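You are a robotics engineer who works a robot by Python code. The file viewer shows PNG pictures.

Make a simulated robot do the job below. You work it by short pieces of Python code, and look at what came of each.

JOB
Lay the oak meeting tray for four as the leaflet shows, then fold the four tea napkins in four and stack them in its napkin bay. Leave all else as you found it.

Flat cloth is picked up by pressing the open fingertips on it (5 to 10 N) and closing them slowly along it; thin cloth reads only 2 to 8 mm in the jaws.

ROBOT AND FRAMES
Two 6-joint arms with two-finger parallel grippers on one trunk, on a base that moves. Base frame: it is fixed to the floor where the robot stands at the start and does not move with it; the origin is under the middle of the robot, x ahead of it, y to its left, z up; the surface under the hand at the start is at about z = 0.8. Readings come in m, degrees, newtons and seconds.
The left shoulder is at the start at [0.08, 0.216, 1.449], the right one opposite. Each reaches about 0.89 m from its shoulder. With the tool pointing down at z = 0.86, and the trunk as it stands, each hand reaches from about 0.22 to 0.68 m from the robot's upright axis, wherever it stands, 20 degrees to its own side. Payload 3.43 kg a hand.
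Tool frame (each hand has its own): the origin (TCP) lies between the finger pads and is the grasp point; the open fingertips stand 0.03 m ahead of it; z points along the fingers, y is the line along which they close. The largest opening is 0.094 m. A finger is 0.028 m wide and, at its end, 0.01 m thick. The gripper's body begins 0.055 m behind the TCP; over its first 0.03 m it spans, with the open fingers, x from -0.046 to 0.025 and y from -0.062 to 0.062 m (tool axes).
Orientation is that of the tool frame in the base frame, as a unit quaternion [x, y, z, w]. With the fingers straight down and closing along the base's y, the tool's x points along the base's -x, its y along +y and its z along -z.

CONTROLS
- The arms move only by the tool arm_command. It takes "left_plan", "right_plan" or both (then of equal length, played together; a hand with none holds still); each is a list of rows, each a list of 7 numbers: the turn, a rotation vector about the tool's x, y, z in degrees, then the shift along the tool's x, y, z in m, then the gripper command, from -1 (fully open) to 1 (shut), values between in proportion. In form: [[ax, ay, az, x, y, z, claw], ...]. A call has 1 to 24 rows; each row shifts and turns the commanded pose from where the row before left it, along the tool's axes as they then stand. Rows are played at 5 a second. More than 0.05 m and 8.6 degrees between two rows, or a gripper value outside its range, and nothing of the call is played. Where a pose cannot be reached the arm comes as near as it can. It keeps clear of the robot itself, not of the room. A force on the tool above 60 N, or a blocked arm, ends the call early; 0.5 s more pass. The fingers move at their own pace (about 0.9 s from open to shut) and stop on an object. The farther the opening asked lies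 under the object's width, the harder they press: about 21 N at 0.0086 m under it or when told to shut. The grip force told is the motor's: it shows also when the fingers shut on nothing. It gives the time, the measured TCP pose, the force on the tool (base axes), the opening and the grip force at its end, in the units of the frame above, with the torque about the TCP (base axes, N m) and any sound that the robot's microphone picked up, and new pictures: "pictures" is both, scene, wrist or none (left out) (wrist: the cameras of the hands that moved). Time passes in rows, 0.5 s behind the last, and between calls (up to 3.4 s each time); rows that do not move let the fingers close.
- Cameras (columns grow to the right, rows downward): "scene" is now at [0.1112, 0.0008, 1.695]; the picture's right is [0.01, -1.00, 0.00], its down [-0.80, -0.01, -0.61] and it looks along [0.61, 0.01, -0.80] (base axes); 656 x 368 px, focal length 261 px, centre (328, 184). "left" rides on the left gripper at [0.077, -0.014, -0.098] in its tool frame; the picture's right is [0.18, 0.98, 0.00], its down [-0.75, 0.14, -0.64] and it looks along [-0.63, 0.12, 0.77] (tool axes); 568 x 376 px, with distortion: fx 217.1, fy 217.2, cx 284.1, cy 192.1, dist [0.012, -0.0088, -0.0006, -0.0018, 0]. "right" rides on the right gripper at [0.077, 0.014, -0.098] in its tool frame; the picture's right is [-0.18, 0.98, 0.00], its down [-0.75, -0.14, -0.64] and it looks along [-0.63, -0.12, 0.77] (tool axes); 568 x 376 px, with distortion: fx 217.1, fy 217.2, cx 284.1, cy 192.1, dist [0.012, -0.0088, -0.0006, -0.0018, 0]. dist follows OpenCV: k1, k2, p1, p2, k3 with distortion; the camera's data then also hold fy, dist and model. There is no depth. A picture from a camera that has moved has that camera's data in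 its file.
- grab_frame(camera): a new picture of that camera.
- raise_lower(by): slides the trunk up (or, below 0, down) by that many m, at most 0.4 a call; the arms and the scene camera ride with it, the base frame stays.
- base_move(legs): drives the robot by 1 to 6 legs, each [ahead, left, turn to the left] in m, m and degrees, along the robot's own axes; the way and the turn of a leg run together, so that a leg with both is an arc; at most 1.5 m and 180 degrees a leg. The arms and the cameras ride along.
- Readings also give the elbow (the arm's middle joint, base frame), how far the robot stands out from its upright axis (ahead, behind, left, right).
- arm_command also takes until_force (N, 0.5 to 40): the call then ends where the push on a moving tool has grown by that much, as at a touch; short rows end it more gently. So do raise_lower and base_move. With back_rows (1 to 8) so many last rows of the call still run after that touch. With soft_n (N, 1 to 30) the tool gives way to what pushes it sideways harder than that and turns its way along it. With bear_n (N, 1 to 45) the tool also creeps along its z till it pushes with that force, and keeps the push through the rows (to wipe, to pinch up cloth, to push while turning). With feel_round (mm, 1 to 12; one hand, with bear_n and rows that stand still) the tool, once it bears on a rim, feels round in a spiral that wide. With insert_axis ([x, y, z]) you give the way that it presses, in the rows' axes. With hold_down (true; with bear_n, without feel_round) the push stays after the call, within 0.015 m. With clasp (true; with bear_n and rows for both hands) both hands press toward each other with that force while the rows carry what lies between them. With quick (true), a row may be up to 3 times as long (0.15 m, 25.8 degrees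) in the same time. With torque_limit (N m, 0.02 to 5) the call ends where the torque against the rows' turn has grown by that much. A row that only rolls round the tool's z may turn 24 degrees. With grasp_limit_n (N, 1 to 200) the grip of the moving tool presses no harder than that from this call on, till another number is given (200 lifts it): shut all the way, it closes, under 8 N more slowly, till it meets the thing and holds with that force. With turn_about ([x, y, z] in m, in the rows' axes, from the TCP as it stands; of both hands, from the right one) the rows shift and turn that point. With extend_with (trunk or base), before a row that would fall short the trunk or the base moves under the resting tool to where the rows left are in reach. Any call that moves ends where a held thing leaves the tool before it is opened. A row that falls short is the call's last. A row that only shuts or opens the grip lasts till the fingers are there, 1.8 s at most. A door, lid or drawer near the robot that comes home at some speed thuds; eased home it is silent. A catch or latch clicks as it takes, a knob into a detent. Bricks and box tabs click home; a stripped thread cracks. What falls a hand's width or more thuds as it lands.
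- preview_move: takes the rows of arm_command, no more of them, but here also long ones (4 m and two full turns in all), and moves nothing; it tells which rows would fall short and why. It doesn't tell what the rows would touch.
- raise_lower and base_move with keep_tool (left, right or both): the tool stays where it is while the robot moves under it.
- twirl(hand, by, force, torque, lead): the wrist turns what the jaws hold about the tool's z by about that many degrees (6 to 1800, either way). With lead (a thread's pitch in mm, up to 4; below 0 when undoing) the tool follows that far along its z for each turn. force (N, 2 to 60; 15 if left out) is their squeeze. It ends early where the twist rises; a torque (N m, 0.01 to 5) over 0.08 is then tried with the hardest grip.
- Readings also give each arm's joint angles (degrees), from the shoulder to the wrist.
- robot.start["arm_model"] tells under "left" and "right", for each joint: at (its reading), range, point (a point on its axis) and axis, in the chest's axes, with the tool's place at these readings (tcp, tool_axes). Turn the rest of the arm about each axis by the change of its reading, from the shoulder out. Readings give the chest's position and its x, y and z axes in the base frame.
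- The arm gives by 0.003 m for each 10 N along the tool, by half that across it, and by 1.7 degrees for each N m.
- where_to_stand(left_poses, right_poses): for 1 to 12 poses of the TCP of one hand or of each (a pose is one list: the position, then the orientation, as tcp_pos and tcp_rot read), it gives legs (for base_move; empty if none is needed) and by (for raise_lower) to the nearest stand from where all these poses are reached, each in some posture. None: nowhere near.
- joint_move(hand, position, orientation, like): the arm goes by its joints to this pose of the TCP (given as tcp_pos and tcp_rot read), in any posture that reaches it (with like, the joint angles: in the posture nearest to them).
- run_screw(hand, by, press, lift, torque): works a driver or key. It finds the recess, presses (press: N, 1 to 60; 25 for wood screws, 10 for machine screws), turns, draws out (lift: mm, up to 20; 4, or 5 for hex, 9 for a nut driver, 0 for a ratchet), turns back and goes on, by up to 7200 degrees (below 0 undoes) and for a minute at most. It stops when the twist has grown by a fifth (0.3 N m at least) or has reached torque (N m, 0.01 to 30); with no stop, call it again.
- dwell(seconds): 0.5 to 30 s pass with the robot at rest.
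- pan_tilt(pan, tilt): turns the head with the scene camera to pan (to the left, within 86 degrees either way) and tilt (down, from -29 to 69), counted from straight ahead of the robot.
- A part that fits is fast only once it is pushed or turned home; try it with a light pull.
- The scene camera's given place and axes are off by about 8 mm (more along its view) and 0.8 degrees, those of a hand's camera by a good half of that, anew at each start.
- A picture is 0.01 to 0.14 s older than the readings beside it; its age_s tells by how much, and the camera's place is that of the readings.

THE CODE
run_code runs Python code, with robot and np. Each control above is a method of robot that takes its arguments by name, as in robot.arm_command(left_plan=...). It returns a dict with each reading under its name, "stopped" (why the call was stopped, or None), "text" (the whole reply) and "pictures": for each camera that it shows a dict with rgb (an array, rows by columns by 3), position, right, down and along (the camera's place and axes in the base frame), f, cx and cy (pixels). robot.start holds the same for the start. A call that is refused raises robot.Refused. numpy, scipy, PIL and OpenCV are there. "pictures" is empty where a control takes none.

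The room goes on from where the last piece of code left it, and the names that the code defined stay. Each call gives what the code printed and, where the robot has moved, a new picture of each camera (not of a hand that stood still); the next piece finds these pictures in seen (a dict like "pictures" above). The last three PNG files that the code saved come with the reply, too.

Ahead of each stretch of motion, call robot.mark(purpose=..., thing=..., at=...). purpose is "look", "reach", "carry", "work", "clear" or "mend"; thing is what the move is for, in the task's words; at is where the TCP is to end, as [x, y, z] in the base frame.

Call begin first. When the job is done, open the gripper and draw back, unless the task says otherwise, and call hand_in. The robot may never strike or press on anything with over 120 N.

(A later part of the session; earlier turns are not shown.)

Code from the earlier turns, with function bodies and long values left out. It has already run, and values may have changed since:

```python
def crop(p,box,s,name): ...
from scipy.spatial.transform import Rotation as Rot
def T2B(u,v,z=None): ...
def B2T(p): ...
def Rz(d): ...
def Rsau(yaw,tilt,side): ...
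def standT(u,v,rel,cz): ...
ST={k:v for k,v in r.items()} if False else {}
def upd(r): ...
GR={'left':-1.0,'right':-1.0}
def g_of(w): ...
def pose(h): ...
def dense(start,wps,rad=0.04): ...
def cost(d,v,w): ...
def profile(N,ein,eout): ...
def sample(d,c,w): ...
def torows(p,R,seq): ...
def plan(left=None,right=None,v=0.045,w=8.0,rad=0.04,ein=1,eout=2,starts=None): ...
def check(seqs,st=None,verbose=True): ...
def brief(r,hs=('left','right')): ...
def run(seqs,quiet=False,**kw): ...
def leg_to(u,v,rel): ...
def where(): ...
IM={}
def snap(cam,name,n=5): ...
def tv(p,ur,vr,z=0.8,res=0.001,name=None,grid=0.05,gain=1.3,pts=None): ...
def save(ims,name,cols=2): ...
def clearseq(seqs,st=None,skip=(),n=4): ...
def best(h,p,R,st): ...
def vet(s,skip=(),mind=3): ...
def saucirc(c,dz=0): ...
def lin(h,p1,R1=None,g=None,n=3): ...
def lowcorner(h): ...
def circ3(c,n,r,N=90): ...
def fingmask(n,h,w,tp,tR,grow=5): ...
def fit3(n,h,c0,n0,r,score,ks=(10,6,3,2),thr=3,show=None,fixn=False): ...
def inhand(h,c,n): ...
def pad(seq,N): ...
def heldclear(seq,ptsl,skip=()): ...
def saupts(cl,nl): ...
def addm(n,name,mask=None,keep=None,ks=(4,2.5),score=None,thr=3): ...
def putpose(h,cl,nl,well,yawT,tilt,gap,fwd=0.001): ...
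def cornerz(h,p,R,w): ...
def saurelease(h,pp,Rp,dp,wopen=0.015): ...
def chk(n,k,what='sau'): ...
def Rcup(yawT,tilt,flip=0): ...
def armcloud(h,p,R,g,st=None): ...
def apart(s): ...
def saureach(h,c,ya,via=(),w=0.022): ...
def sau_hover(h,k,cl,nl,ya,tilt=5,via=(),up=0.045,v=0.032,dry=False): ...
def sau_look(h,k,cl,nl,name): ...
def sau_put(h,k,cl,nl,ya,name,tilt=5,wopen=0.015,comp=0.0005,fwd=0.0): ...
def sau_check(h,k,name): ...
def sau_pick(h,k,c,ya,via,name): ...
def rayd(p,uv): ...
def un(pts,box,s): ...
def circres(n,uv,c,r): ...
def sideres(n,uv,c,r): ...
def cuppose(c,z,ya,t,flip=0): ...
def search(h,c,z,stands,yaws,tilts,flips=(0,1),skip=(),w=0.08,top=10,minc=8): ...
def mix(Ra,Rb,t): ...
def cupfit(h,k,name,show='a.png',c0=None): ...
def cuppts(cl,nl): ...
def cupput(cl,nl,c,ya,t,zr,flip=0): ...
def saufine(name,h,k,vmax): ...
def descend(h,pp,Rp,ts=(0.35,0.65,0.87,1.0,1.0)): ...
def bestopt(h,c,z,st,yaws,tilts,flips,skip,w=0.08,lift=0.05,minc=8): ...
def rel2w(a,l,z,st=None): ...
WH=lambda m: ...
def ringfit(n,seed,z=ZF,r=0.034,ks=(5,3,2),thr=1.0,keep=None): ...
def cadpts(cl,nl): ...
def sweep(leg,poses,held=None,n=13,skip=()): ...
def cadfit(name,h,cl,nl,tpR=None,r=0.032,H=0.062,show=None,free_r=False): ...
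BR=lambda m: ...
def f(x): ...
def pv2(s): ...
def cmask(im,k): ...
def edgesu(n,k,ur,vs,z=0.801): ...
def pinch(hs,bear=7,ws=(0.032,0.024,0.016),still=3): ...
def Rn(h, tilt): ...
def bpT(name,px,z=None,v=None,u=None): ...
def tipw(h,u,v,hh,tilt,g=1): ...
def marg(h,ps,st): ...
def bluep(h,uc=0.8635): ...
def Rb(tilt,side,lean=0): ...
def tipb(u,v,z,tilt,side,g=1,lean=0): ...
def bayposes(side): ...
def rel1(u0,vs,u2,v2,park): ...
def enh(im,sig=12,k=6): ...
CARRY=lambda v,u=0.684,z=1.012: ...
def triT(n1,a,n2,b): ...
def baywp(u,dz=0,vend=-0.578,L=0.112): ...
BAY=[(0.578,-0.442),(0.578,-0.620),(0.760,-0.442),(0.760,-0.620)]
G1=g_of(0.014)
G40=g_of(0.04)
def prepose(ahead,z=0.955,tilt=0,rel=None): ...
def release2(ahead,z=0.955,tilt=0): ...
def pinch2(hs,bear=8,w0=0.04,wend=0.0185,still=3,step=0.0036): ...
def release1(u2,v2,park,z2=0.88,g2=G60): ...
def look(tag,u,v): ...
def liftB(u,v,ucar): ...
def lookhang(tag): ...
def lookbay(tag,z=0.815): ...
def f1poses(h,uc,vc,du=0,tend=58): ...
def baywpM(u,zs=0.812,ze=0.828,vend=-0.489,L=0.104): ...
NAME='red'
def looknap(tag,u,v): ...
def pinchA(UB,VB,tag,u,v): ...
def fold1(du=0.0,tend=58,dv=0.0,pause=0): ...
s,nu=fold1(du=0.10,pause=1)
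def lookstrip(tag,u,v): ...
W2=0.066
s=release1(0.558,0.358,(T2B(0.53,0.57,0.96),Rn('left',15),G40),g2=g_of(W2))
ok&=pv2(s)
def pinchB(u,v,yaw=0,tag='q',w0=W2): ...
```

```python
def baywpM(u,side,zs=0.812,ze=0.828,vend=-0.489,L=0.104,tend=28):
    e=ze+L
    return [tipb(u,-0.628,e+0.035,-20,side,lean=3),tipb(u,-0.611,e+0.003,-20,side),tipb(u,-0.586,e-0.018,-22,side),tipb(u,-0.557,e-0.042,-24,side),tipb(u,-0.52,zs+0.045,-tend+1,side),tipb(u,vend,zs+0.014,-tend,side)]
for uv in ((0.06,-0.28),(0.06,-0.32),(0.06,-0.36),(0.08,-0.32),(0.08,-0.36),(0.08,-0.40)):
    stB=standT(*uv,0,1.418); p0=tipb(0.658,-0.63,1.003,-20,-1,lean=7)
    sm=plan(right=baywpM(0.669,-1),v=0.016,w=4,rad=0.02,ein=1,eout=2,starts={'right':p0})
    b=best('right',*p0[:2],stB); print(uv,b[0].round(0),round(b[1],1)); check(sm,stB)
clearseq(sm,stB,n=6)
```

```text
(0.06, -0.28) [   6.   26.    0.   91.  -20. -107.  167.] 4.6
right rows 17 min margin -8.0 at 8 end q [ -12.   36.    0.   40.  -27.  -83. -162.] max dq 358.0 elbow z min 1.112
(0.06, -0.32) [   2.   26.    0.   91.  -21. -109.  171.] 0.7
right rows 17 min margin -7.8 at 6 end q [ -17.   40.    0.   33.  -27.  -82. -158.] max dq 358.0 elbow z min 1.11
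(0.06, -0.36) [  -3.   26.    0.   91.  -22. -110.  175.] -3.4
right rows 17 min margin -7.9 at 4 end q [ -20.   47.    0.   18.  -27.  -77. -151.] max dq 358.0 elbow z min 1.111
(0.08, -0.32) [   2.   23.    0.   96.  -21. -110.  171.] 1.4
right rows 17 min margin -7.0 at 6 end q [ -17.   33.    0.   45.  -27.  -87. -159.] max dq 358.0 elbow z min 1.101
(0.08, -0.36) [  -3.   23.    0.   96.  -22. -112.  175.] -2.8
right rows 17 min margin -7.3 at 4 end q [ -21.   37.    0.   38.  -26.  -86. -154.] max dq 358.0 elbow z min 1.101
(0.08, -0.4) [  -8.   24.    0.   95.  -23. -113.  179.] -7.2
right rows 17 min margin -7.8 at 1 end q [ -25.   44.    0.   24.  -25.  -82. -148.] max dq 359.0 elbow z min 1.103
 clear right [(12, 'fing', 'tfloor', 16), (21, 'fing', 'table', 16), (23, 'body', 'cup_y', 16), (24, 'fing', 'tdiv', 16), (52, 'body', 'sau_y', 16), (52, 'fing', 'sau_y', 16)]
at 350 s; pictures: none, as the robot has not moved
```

```python
for uv in ((0.16,-0.10),(0.20,-0.10),(0.16,-0.06),(0.20,-0.06),(0.20,-0.02),(0.24,-0.02),(0.24,0.02),(0.24,-0.06)):
    stB=standT(*uv,0,1.418); p0=tipb(0.660,-0.63,1.003,-22,-1,lean=5)
    sm=plan(right=baywpM(0.669,-1),v=0.016,w=4,rad=0.02,ein=1,eout=2,starts={'right':p0})
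    b=best('right',*p0[:2],stB); print(uv,None if b[0] is None else b[0].round(0),round(b[1],1)); check(sm,stB)
```

```text
(0.16, -0.1) [  29.   21.    0.   98.  -17. -104.  145.] 11.3
right rows 17 min margin -0.8 at 16 end q [  8.  13.   0.  77. -28. -86. 173.] max dq 3.0 elbow z min 1.073
(0.2, -0.1) [  32.   16.    0.  106.  -17. -106.  142.] 9.4
right rows 17 min margin 0.8 at 16 end q [  9.   6.   0.  85. -28. -87. 171.] max dq 3.0 elbow z min 1.062
(0.16, -0.06) [  34.   24.    0.   94.  -16. -101.  142.] 14.0
right rows 17 min margin 3.5 at 16 end q [ 14.  14.   0.  75. -27. -83. 168.] max dq 3.0 elbow z min 1.076
(0.2, -0.06) [  36.   20.    0.  101.  -15. -103.  139.] 12.0
right rows 17 min margin 5.7 at 16 end q [ 15.   8.   0.  84. -27. -84. 166.] max dq 3.0 elbow z min 1.064
(0.2, -0.02) [  40.   23.    0.   95.  -14. -100.  136.] 14.8
right rows 17 min margin 10.3 at 16 end q [ 20.  10.   0.  81. -26. -81. 162.] max dq 3.0 elbow z min 1.067
(0.24, -0.02) [  44.   19.    0.  102.  -13. -102.  133.] 13.2
right rows 17 min margin 12.8 at 16 end q [ 22.   3.   0.  89. -26. -82. 159.] max dq 3.0 elbow z min 1.059
(0.24, 0.02) [ 47.  23.   0.  96. -11. -99. 130.] 16.0
right rows 17 min margin 16.8 at 0 end q [ 28.   6.   0.  85. -25. -79. 155.] max dq 3.0 elbow z min 1.062
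(0.24, -0.06) [  40.   15.    0.  108.  -14. -104.  136.] 10.6
right rows 17 min margin 7.7 at 16 end q [ 16.   1.   0.  91. -27. -85. 164.] max dq 3.0 elbow z min 1.057
at 350 s; pictures: none, as the robot has not moved
```

```python
s=plan(right=[(T2B(0.559,0.358,0.878),Rb(1,1),1)],v=0.014,ein=1,eout=1)
r=run(s)
look('35',0.558,0.358)
def Rt(yaw,head,tilt):
    a=np.radians(21.5+head); ax=np.array([np.sin(a),-np.cos(a),0])
    return Rot.from_rotvec(ax*np.radians(tilt)).as_matrix()@Rz(yaw)@Rb(0,1)
def tipR(u,v,z,R,g=1): return (T2B(u,v,z)-0.03*R[:,2],R,g)
print(B2T(Rt(0,0,20)[:,2]),np.abs(Rt(-180,-90,22)-Rb(-22,-1)).max())
STM=(0.24,0.03)
def swingB(u,v):
    x,y,hd=ST['robot x, y, heading']; ru,rv=B2T([x,y]); rel=hd-21.5
    def rp(a,l,z,R): 
        R=Rz(rel)@R; return (rel2w(a,l,z,(x,y,hd,0))-0.03*R[:,2],R,1)
    wp=[tipR(u+0.003,v-0.003,0.925,Rt(-4,10,6)),rp(0.56,-0.07,1.0,Rt(-42,5,14)),rp(0.57,-0.33,1.022,Rt(-108,-20,14)),rp(0.658-STM[0],-0.628-STM[1],1.018,Rb(-22,-1,4))]
    return plan(right=wp,v=0.038,w=8.2,rad=0.07,ein=2,eout=4)
s=swingB(0.559,0.358); print(len(s['right'])); ok=check(s); clearseq(s); apart(s); ok&=pv2(s)
for p,R,g in s['right']: print(B2T(p+0.03*R[:,2]).round(3),end=' ')
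```

```text
right T [0.5584 0.3578 0.8736] F [-1.1, 0.0, -2.6] w 0.0029 gf 10.3 q [-28.2, 21.2, 0.0, 72.7, 1.0, -93.8, 29.1]
t 351.2 stopped: None chest z 1.4182 ["right joints allow a turn about the tool's z of: [140.0, -200.0]"]
[ 0.34202014  0.         -0.93969262] 1.1102230246251565e-16
28
right rows 28 min margin 2.9 at 15 end q [  48.   25.    0.   96.  -12. -101.  129.] max dq 7.0 elbow z min 1.085
 clear right [(55, 'fing', 'table', 0), (140, 'body', 'table', 0), (143, 'fing', 'cup_g', 22), (147, 'fing', 'cup_b', 27)]
 hands apart mm 120 at 0
 preview every row is in reach
[0.559 0.358 0.856] [0.56  0.357 0.88 ] [0.565 0.349 0.915] [0.572 0.337 0.936] [0.58  0.323 0.952] [0.59  0.306 0.967] [0.599 0.286 0.98 ] [0.606 0.264 0.991] [0.612 0.237 1.   ] [0.615 0.208 1.005] [0.617 0.177 1.008] [0.618 0.146 1.01 ] [0.62  0.114 1.013] [0.621 0.083 1.016] [0.622 0.052 1.018] [0.619 0.022 1.02 ] [ 0.612 -0.012  1.021] [ 0.6   -0.048  1.021] [ 0.585 -0.083  1.021] [ 0.57  -0.117  1.021] [ 0.555 -0.151  1.02 ] [ 0.539 -0.186  1.02 ] [ 0.524 -0.22   1.019] [ 0.508 -0.254  1.019] [ 0.495 -0.281  1.019] [ 0.486 -0.302  1.018] [ 0.479 -0.315  1.018] [ 0.476 -0.322  1.018]
at 351 s; pictures: scene, right, a.png, b.png, c.png
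```

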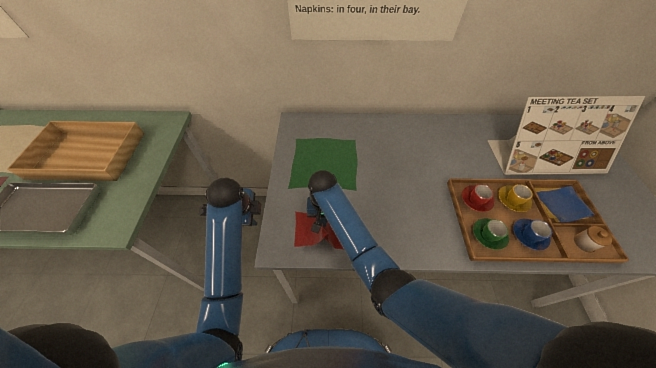

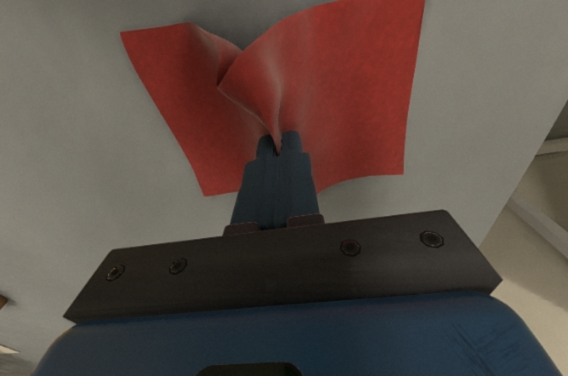

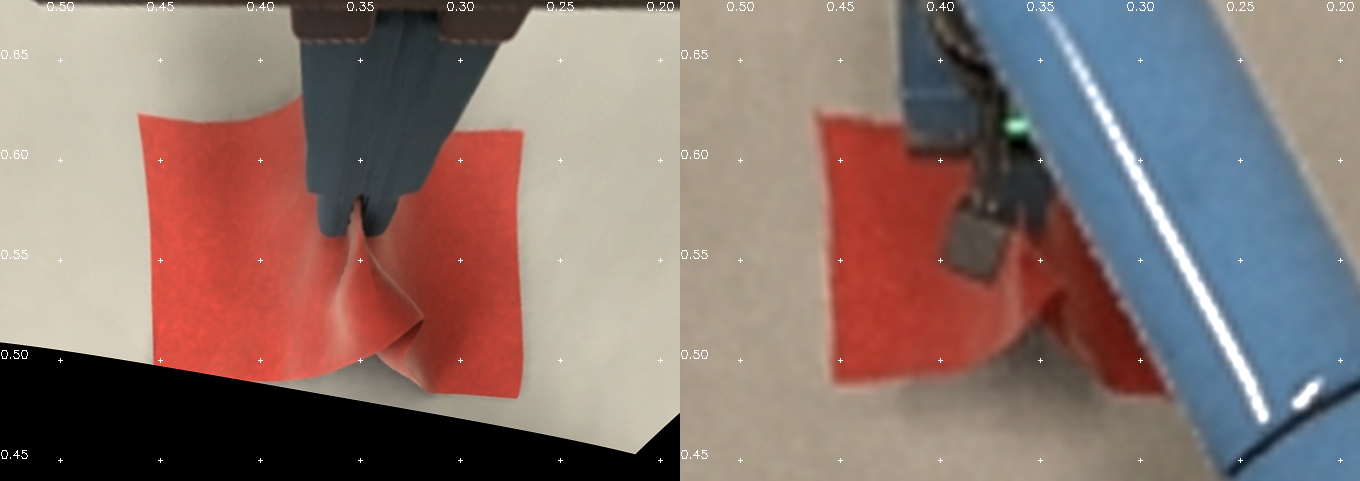

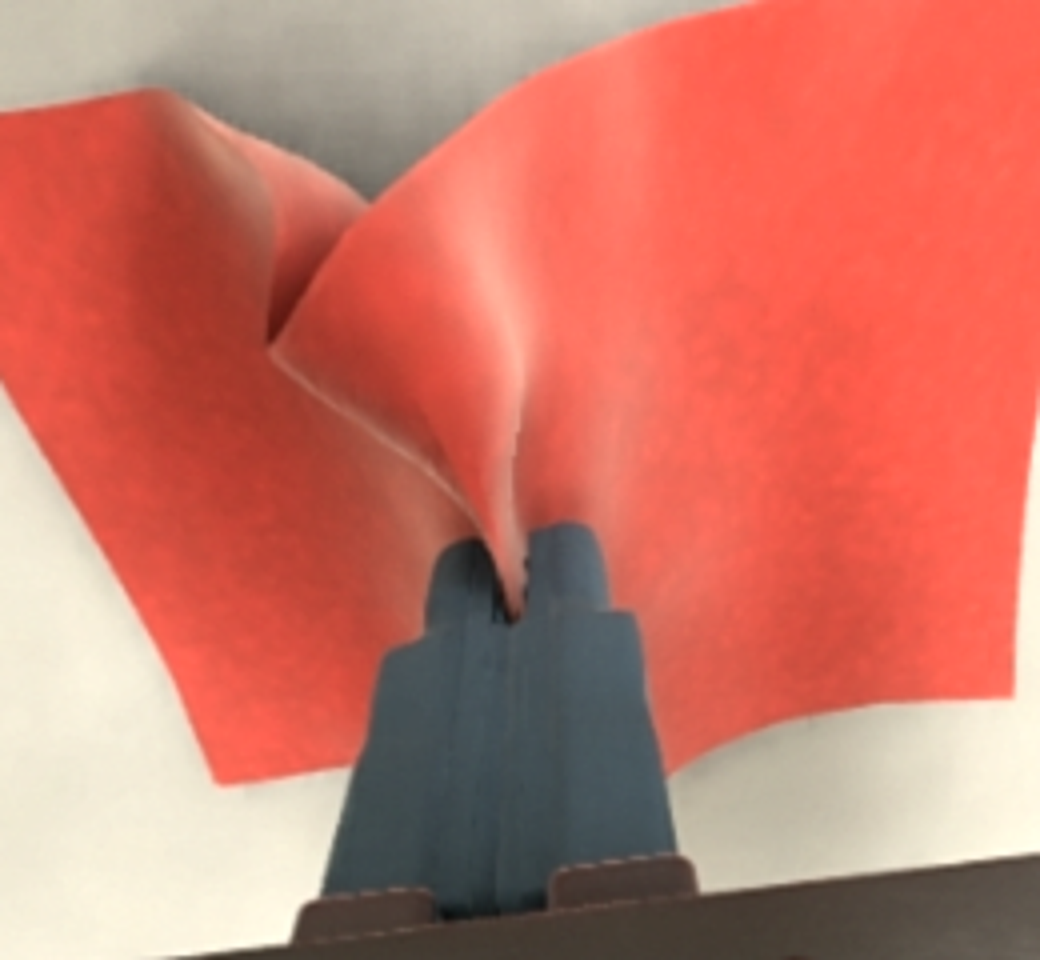

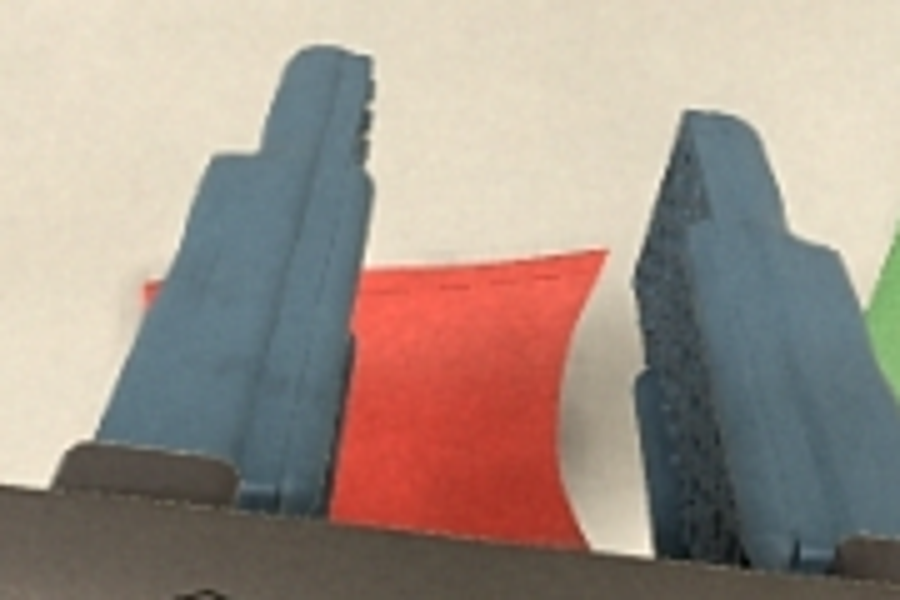

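```python
def swingB(u,v):
    x,y,hd=ST['robot x, y, heading']; rel=hd-21.5
    def rp(a,l,z,R): 
        R=Rz(rel)@R; return (rel2w(a,l,z,(x,y,hd,0))-0.03*R[:,2],R,1)
    s1=plan(right=[tipR(u+0.002,v-0.001,0.905,Rt(-1,10,4)),tipR(u+0.012,v-0.015,0.955,Rt(-16,10,11))],v=0.022,w=6,rad=0.03,ein=1,eout=1)
    wp=[rp(0.565,-0.09,1.005,Rt(-52,5,17)),rp(0.575,-0.33,1.02,Rt(-112,-20,18)),rp(0.658-STM[0],-0.628-STM[1],1.018,Rb(-22,-1,4))]
    s2=plan(right=wp,v=0.04,w=8.45,rad=0.08,ein=1,eout=3,starts={'right':s1['right'][-1]})
    return s1,s2
s1,s2=swingB(0.559,0.358); print(len(s1['right']),len(s2['right'])); s={'right':s1['right']+s2['right']}
ok=check(s); clearseq(s); ok&=pv2(s)
rows=np.array(torows(*s1['right'][-1][:2],s2['right'])); print(np.linalg.norm(rows[:,:3],axis=1).round(1),np.linalg.norm(rows[:,3:6],axis=1).round(3))
```

```text
7 23
right rows 30 min margin 6.9 at 18 end q [  48.   25.    0.   96.  -12. -101.  129.] max dq 5.0 elbow z min 1.081
 clear right [(53, 'fing', 'table', 0), (138, 'body', 'table', 0), (142, 'fing', 'cup_g', 25), (147, 'fing', 'cup_b', 29)]
 preview every row is in reach
[4.  8.1 8.1 8.1 8.1 8.1 8.1 8.1 8.1 8.1 8.1 8.1 7.7 7.5 7.4 7.4 7.4 7.4
 7.4 7.4 5.5 3.7 1.8] [0.013 0.026 0.026 0.027 0.029 0.028 0.03  0.032 0.032 0.032 0.032 0.031
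 0.036 0.038 0.038 0.038 0.038 0.038 0.038 0.038 0.029 0.019 0.01 ]
at 351 s; pictures: scene
```

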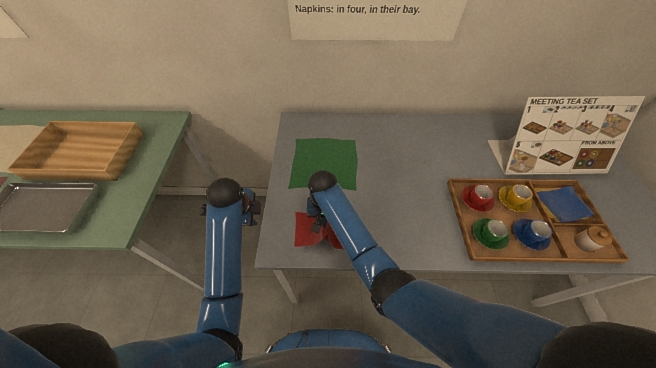

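```python
robot.mark(purpose='carry',thing='red napkin',at=[float(x) for x in T2B(0.669,-0.475,0.853)])
r=run(s1,quiet=True); print(r['stopped'])
if not r['stopped']:
    s2=plan(right=[s2['right'][i] for i in (6,13,22)],v=0.04,w=8.45,rad=0.08,ein=1,eout=3) if False else s2
    r=run(s2)
snap('scene','p36',4); snap('right','pr36',4)
crop(np.clip(IM['pr36']['rgb']*1.5,0,255).astype(np.uint8),(150,0,400,220),4,'a.png')
crop(np.clip(IM['p36']['rgb']*1.5,0,255).astype(np.uint8),(470,160,620,280),7,'b.png')
```

```text
None
right T [ 0.4732 -0.3117  1.0448] F [0.5, 1.7, -0.1] w 0.0029 gf 10.0 q [48.6, 24.7, 0.0, 95.9, -11.8, -101.4, 128.5]
t 358.4 stopped: None chest z 1.4182 ["right joints allow a turn about the tool's z of: [40.0, -300.0]"]
at 359 s; pictures: scene, right, a.png, b.png
```

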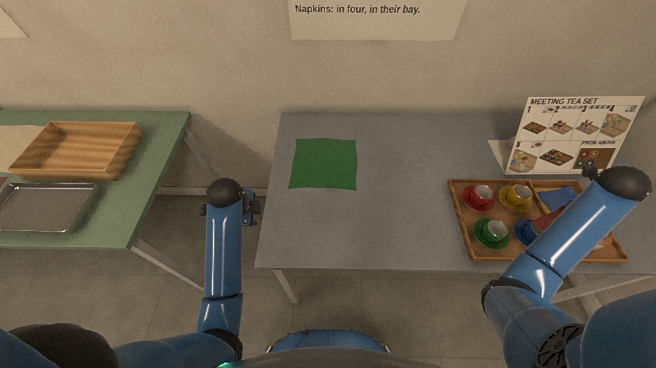

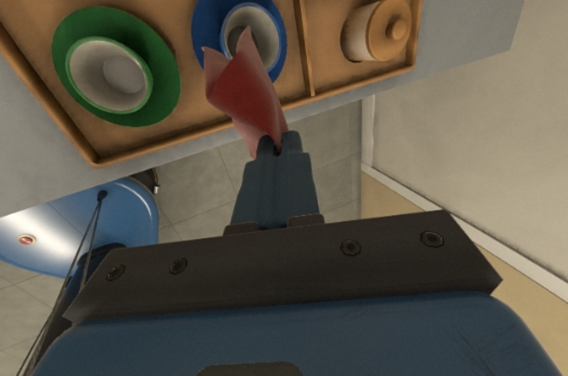

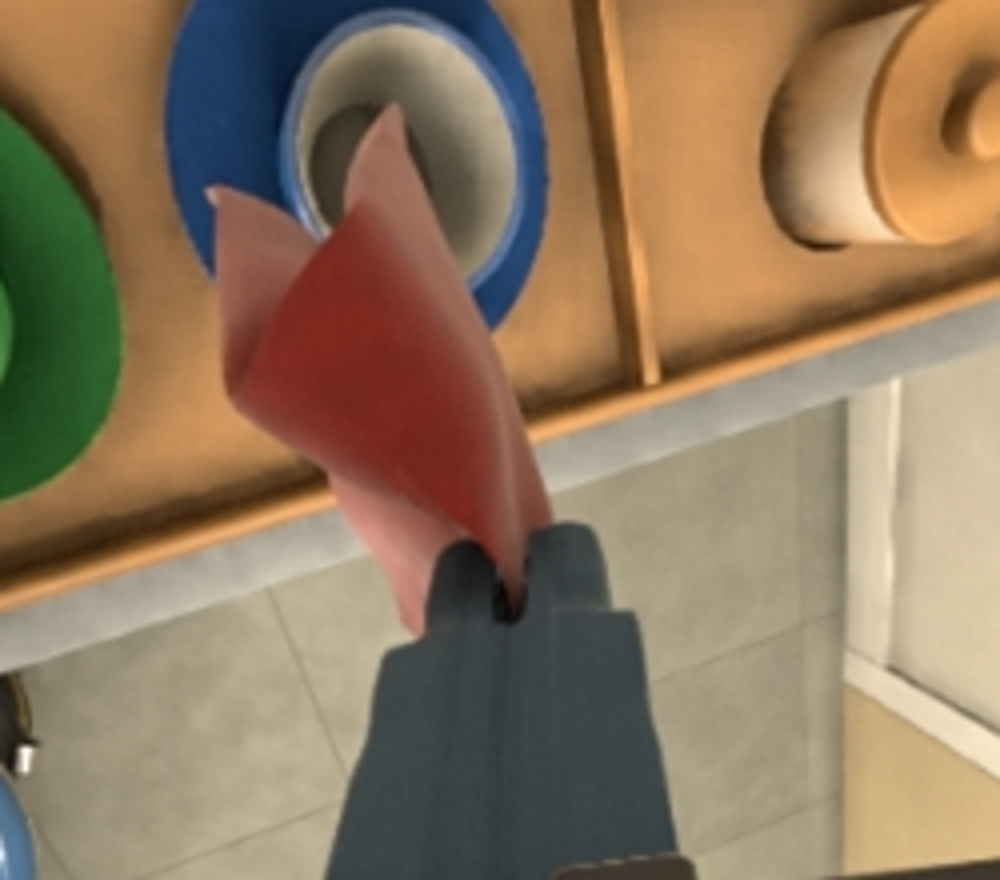

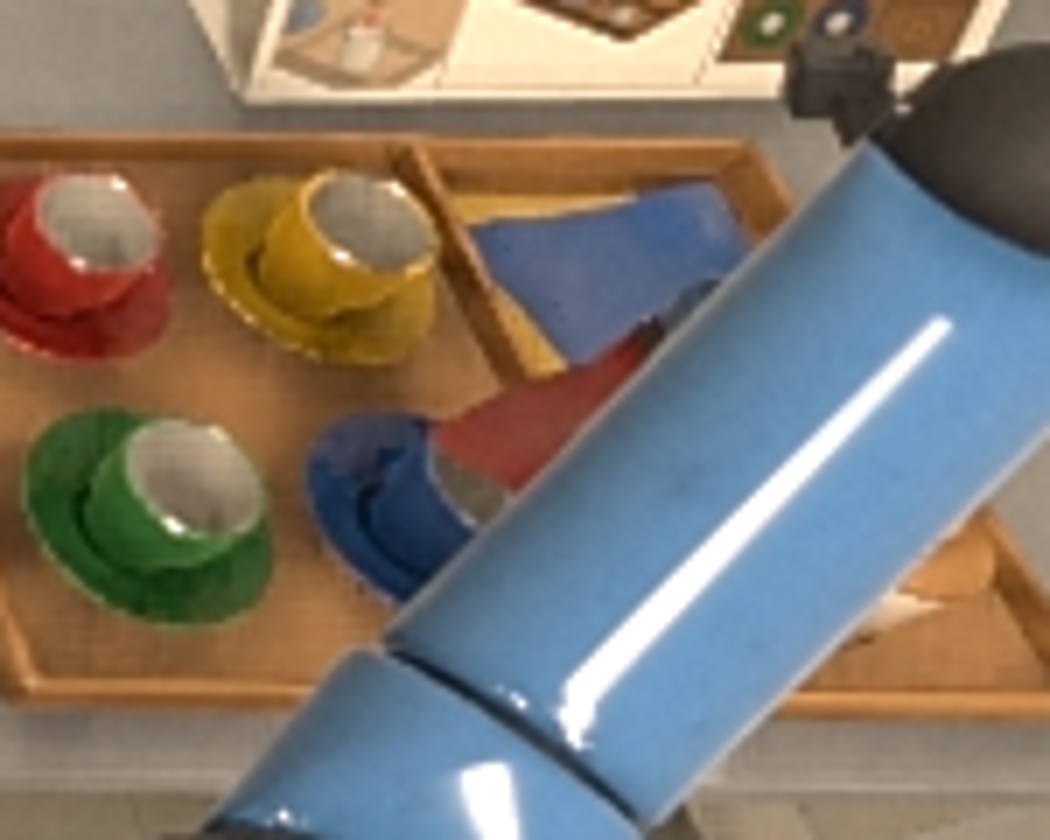

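```python
print('M',triT('pr36',(202,47),'p36',(531.7,220.7)))
tip=B2T(pose('right')[0]+0.03*pose('right')[1][:,2]); print('tip',tip)
for z in (0.90,0.91): print(bpT('pr36',(248.5,25.5),z=z).round(3),bpT('pr36',(254,158),z=z).round(3))
lg=leg_to(*STM,0); print(lg); sweep(lg,{h:pose(h) for h in ('left','right')})
r=upd(robot.base_move(legs=[lg])); brief(r); where()
snap('scene','p37',4); snap('right','pr37',6)
a=tv('pr37',(0.54,0.80),(-0.66,-0.38),0.83,0.0005,pts=BAY,gain=1.5); b=tv('p37',(0.54,0.80),(-0.66,-0.38),0.83,0.0005,pts=BAY,gain=1.5); save([a,b],'a.png')
crop(np.clip(IM['pr37']['rgb']*1.5,0,255).astype(np.uint8),(0,0,400,230),3,'b.png')
```

```text
M (array([ 0.542, -0.303,  0.915]), 0.2)
tip [ 0.47523257 -0.3228986   1.01703944]
[ 0.55 -0.35  0.9 ] [ 0.426 -0.318  0.9  ]
[ 0.549 -0.347  0.91 ] [ 0.43  -0.317  0.91 ]
[0.18725819149922138, -0.30250307036839225, -0.6000000000000014]
[((117, 'fing', 'table'), 'left', np.float64(0.0)), ((117, 'fing', 'table'), 'left', np.float64(0.08)), ((117, 'fing', 'table'), 'left', np.float64(0.17)), ((117, 'fing', 'table'), 'left', np.float64(0.25)), ((117, 'fing', 'table'), 'left', np.float64(0.33))]
left T [0.7258 0.2595 0.9597] F [-0.5, -1.1, -1.4] w 0.0391 gf 0.1 q [2.7, 1.0, 0.0, 114.1, 1.1, -99.7, -93.3]
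right T [ 0.6591 -0.6215  1.0423] F [-1.7, 0.2, 0.7] w 0.0029 gf 10.1 q [48.5, 24.7, 0.0, 96.1, -11.9, -101.5, 128.4]
t 360.9 stopped: None chest z 1.4182 []
robot T [0.236 0.025] rel 0.2 chest [0.2216, 0.1133, 1.4182] out [0.52, 0.4, 0.34, 0.68]
at 362 s; pictures: scene, right, left, a.png, b.png
```

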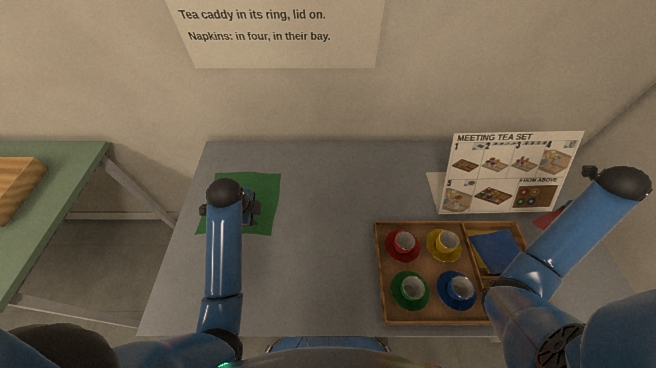

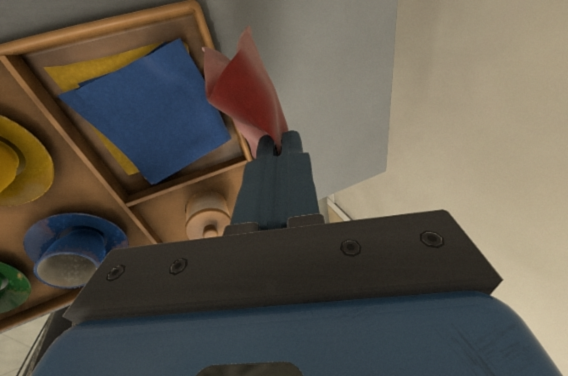

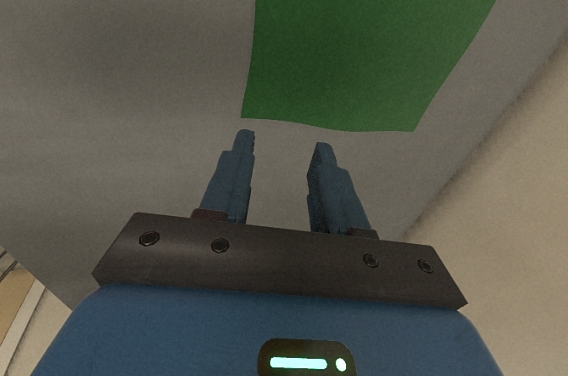

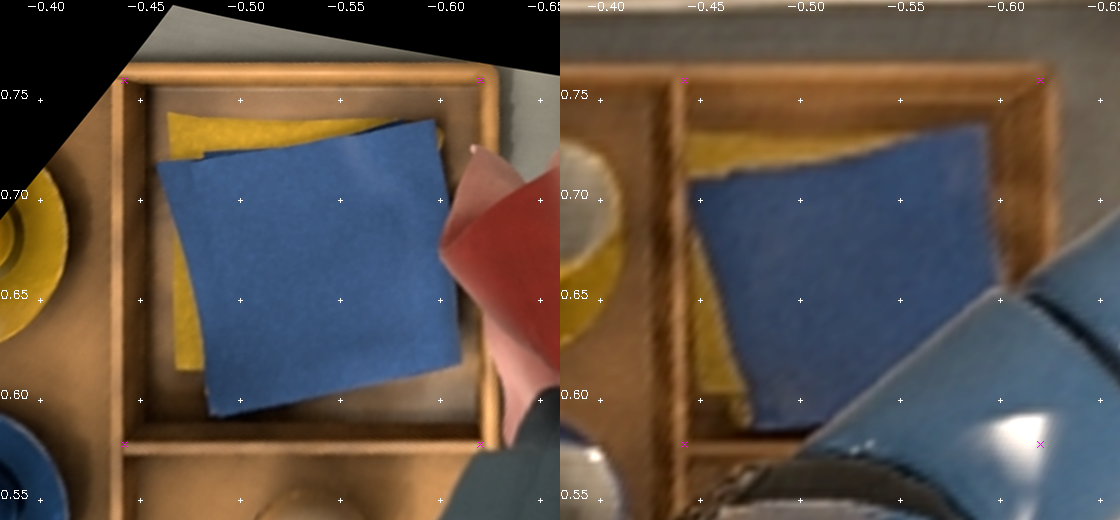

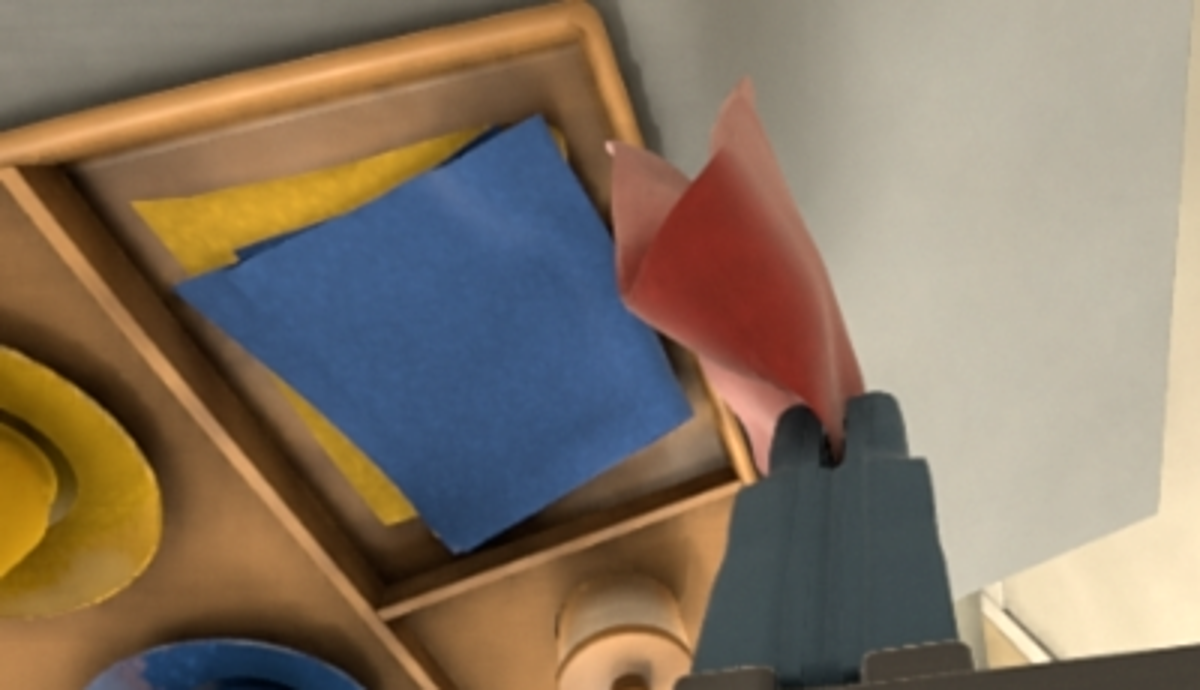

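```python
def baywpM(u,zs=0.812,ze=0.828,vend=-0.489,L=0.104,tend=30):
    e=ze+L; side=-1
    return [tipb(u-0.003,-0.634,e+0.035,-22,side,lean=2),tipb(u,-0.620,e+0.003,-22,side),tipb(u,-0.591,e-0.017,-23,side),tipb(u,-0.560,e-0.041,-25,side),tipb(u,-0.521,zs+0.046,-tend+2,side),tipb(u,vend,zs+0.015,-tend,side)]
s=plan(right=baywpM(0.667),v=0.016,w=4,rad=0.02,ein=1,eout=2)
ok=check(s); clearseq(s,n=6); ok&=pv2(s)
if ok:
    robot.mark(purpose='carry',thing='red napkin',at=[float(x) for x in s['right'][-1][0]])
    r=run(s); lookbay('38',0.822)
```

```text
right rows 18 min margin 14.9 at 0 end q [ 28.   4.   0.  87. -27. -78. 155.] max dq 2.0 elbow z min 1.06
 clear right [(13, 'fing', 'tfloor', 17), (20, 'body', 'cup_y', 17), (22, 'fing', 'table', 17), (24, 'fing', 'tdiv', 17), (50, 'body', 'sau_y', 17), (51, 'wrist', 'cup_y', 17)]
 preview every row is in reach
right T [ 0.6648 -0.4714  0.8561] F [-0.1, -0.4, 1.6] w 0.0029 gf 10.0 q [28.8, 4.7, 0.0, 87.3, -26.6, -78.0, 154.1]
t 366.8 stopped: None chest z 1.4182 ["right joints allow a turn about the tool's z of: [10.0, -320.0]"]
at 367 s; pictures: scene, right, a.png, b.png
```

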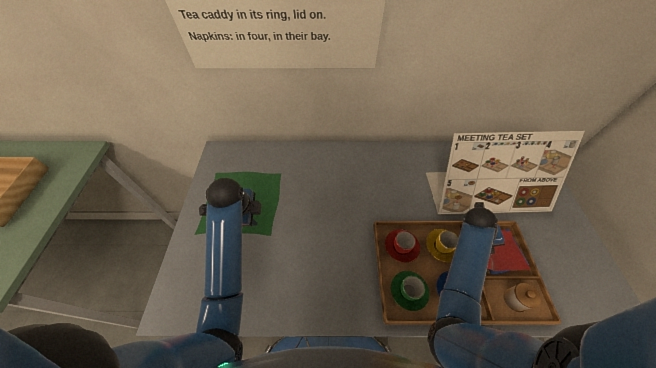

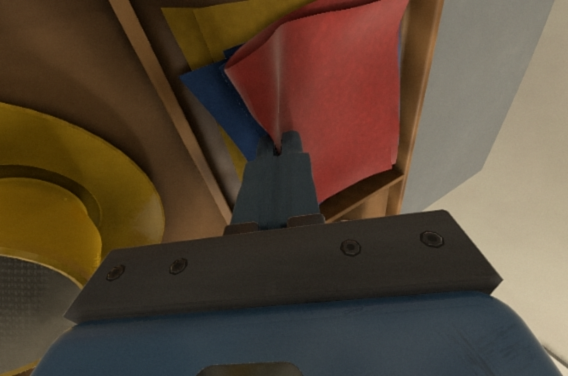

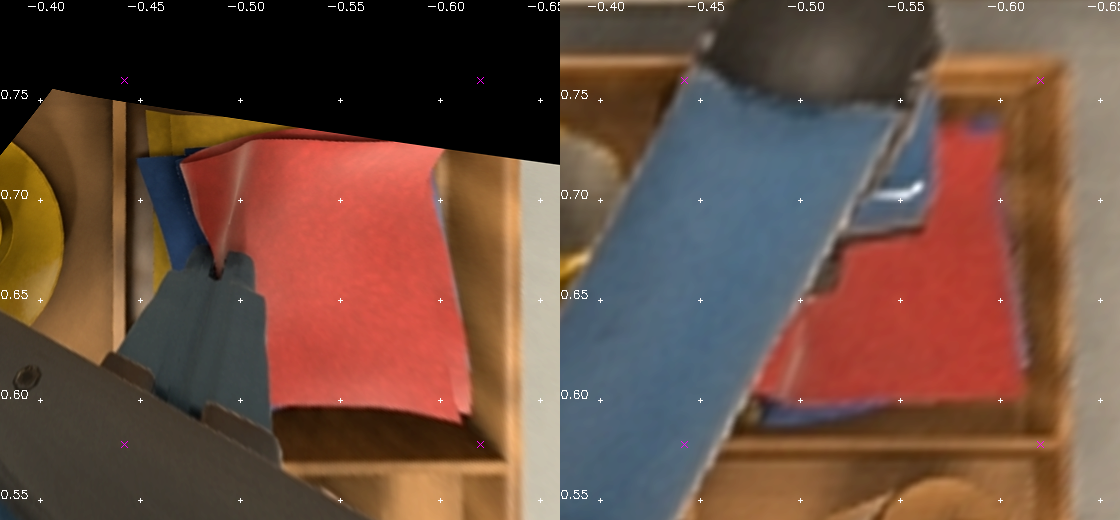

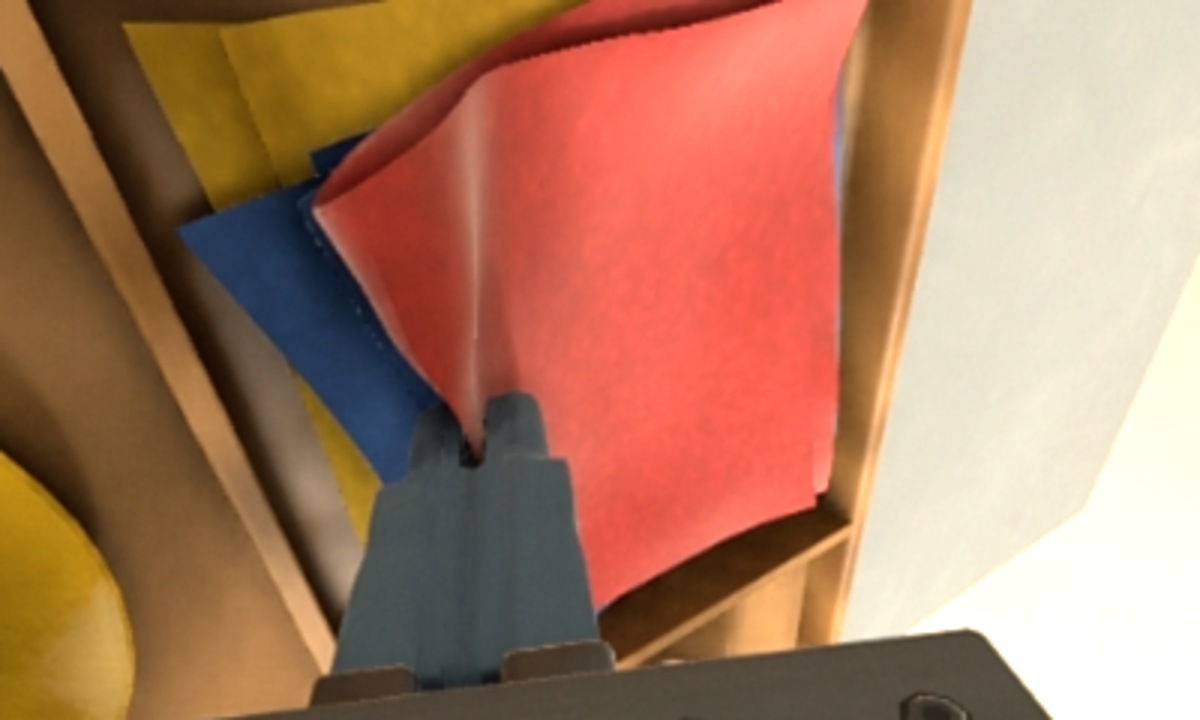

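```python
SIDE={'left':1,'right':1}
def Rn(h,tilt): return Rsau(21.5,tilt,SIDE[h])
def release2M(ahead,z=0.955,tilt=0):
    p,R=pose('right'); d=-R[:,2]
    pre=[(p,R,G1),(p+0.012*d,R,G1),(p+0.028*d,R,G1),(p+0.046*d+[0,0,0.003],R,G1)]
    pp=prepose(ahead,z,tilt)
    s=plan(right=[(p+0.06*d+[0,0,0.045],mix(R,pp['right'][1],0.15),G1),pp['right']],v=0.04,w=8,rad=0.04,ein=0,eout=3,starts={'right':pre[-1]})
    l0=pose('left')+(GR['left'],); n=len(pre)+len(s['right'])
    D=dense(l0,[pp['left']],0.03); sl=sample(D,cost(D,0.035,8),profile(n-1,3,3))
    return {'left':[l0]+sl,'right':pre+s['right']}
s=release2M(0.6185)
print(len(s['left'])); ok=check(s); clearseq(s); apart(s); ok&=pv2(s)
stG=standT(0.245,0.348,0,1.418)
for h in ('left','right'):
    print(h,[(best(h,p,R,stG)[0].round(0)[[0,1,5,6]],round(best(h,p,R,stG)[1])) for p,R,g in f1poses(h,0.8635,0.36)])
```

```text
18
left rows 18 min margin 11.4 at 10 end q [ -11.   33.    0.   68.    0. -101.  -79.] max dq 4.0 elbow z min 1.057
right rows 18 min margin 10.0 at 12 end q [ -12.   34.    0.   67.    0. -101.  102.] max dq 11.0 elbow z min 1.058
 clear left [(123, 'fing', 'table', 0), (200, 'body', 'table', 0), (203, 'upper', 'table', 1), (213, 'fore', 'table', 1)]
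 clear right [(13, 'fing', 'tfloor', 0), (16, 'fing', 'tdiv', 0), (19, 'body', 'cup_y', 0), (22, 'fing', 'table', 0)]
 hands apart mm 58 at 17
 preview every row is in reach
left [(array([ -11.,   33., -101.,  -79.]), 14), (array([-11.,  38., -75., -79.]), 16), (array([-12.,  24., -95., -79.]), 20), (array([-20.,  -8., -58., -67.]), 25), (array([-29., -20., -31., -24.]), 13), (array([-32., -24., -37., -31.]), 9)]
right [(array([ -13.,   34., -101.,  103.]), 14), (array([-13.,  39., -73., 103.]), 14), (array([-14.,  24., -95., 103.]), 20), (array([-23.,  -7., -59., 117.]), 26), (array([-33., -18., -34., 160.]), 12), (array([-36., -22., -41., 153.]), 11)]
at 367 s; pictures: scene
```

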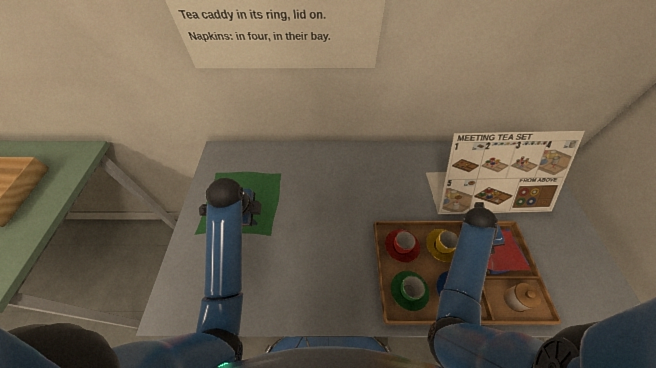

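```python
robot.mark(purpose='clear',thing='red napkin',at=[float(x) for x in s['right'][-1][0]])
r=run(s)
snap('scene','p39',10)
tv('p39',(0.54,0.80),(-0.66,-0.38),0.822,0.0005,pts=BAY,name='a.png')
crop(np.clip(IM['p39']['rgb']*1.5,0,255).astype(np.uint8),(450,210,560,300),9,'b.png')
lg=leg_to(0.245,0.348,0); print(lg); sweep(lg,{h:pose(h) for h in ('left','right')})
```

```text
left T [0.863  0.1447 0.9553] F [-0.1, -0.2, -0.6] w 0.0391 gf 0.0 q [-10.9, 33.3, 0.0, 67.8, 0.0, -101.1, -79.2]
right T [ 0.8626 -0.0633  0.9523] F [-1.5, -1.8, -1.7] w 0.0389 gf 0.1 q [-12.6, 33.9, 0.0, 66.3, -0.2, -100.6, 102.6]
t 372.0 stopped: None chest z 1.4182 ["left joints allow a turn about the tool's z of: [90.0, -250.0]", "right joints allow a turn about the tool's z of: [70.0, -270.0]"]
[0.0027798053929609127, 0.31852386014793005, -0.3999999999999986]
[((115, 'fing', 'tfar'), 'right', np.float64(0.0)), ((122, 'fing', 'table'), 'right', np.float64(0.08)), ((122, 'fing', 'table'), 'right', np.float64(0.17)), ((122, 'fing', 'table'), 'right', np.float64(0.25)), ((122, 'fing', 'table'), 'right', np.float64(0.33))]
at 372 s; pictures: scene, right, left, a.png, b.png
```

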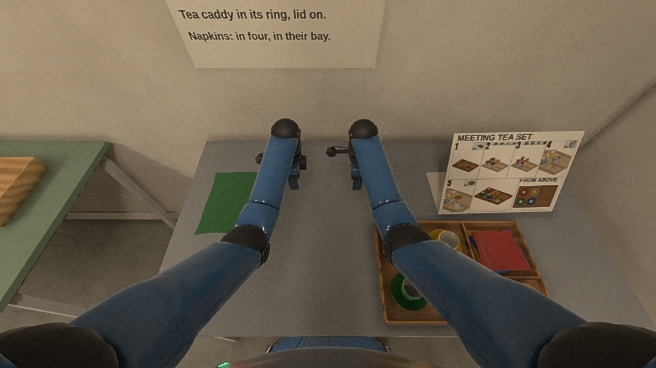

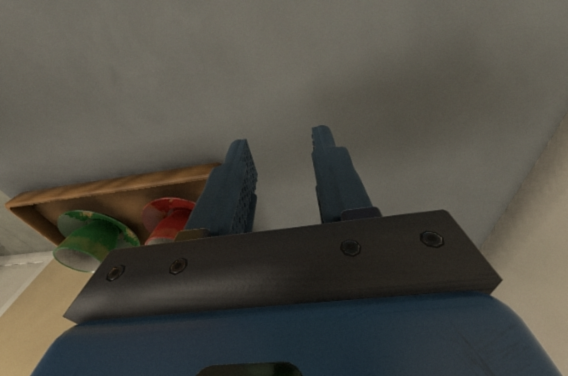

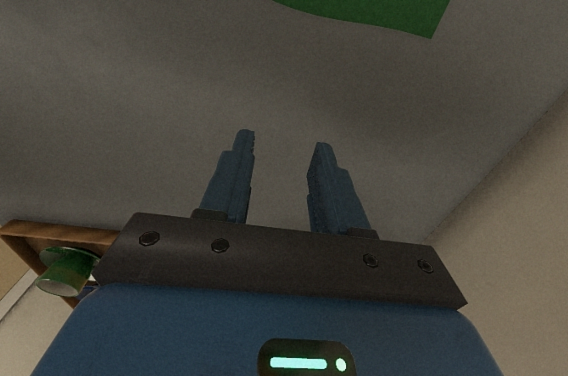

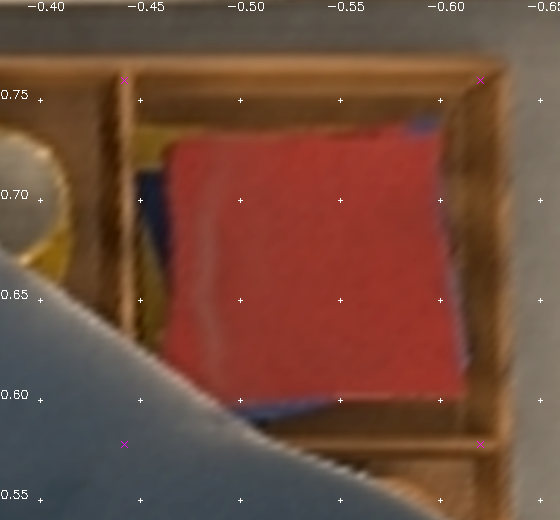

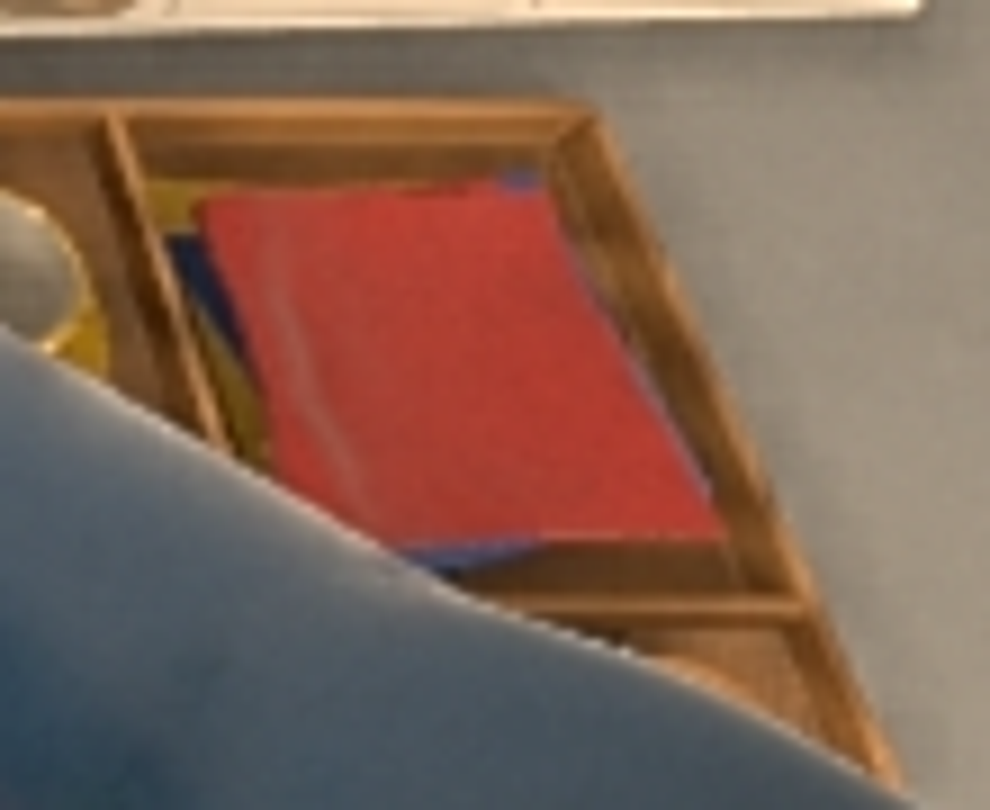

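```python
crop(np.clip(IM['p36']['rgb']*1.6,0,255).astype(np.uint8),(200,240,460,368),4.5,'a.png')
crop(np.clip(IM['pl33']['rgb']*1.6,0,255).astype(np.uint8),(0,0,420,260),3,'b.png')
print('foot',bpT('p36',(295,303),z=0.0).round(3))
```

```text
foot [0.447 0.53  0.   ]
at 372 s; pictures: a.png, b.png
```

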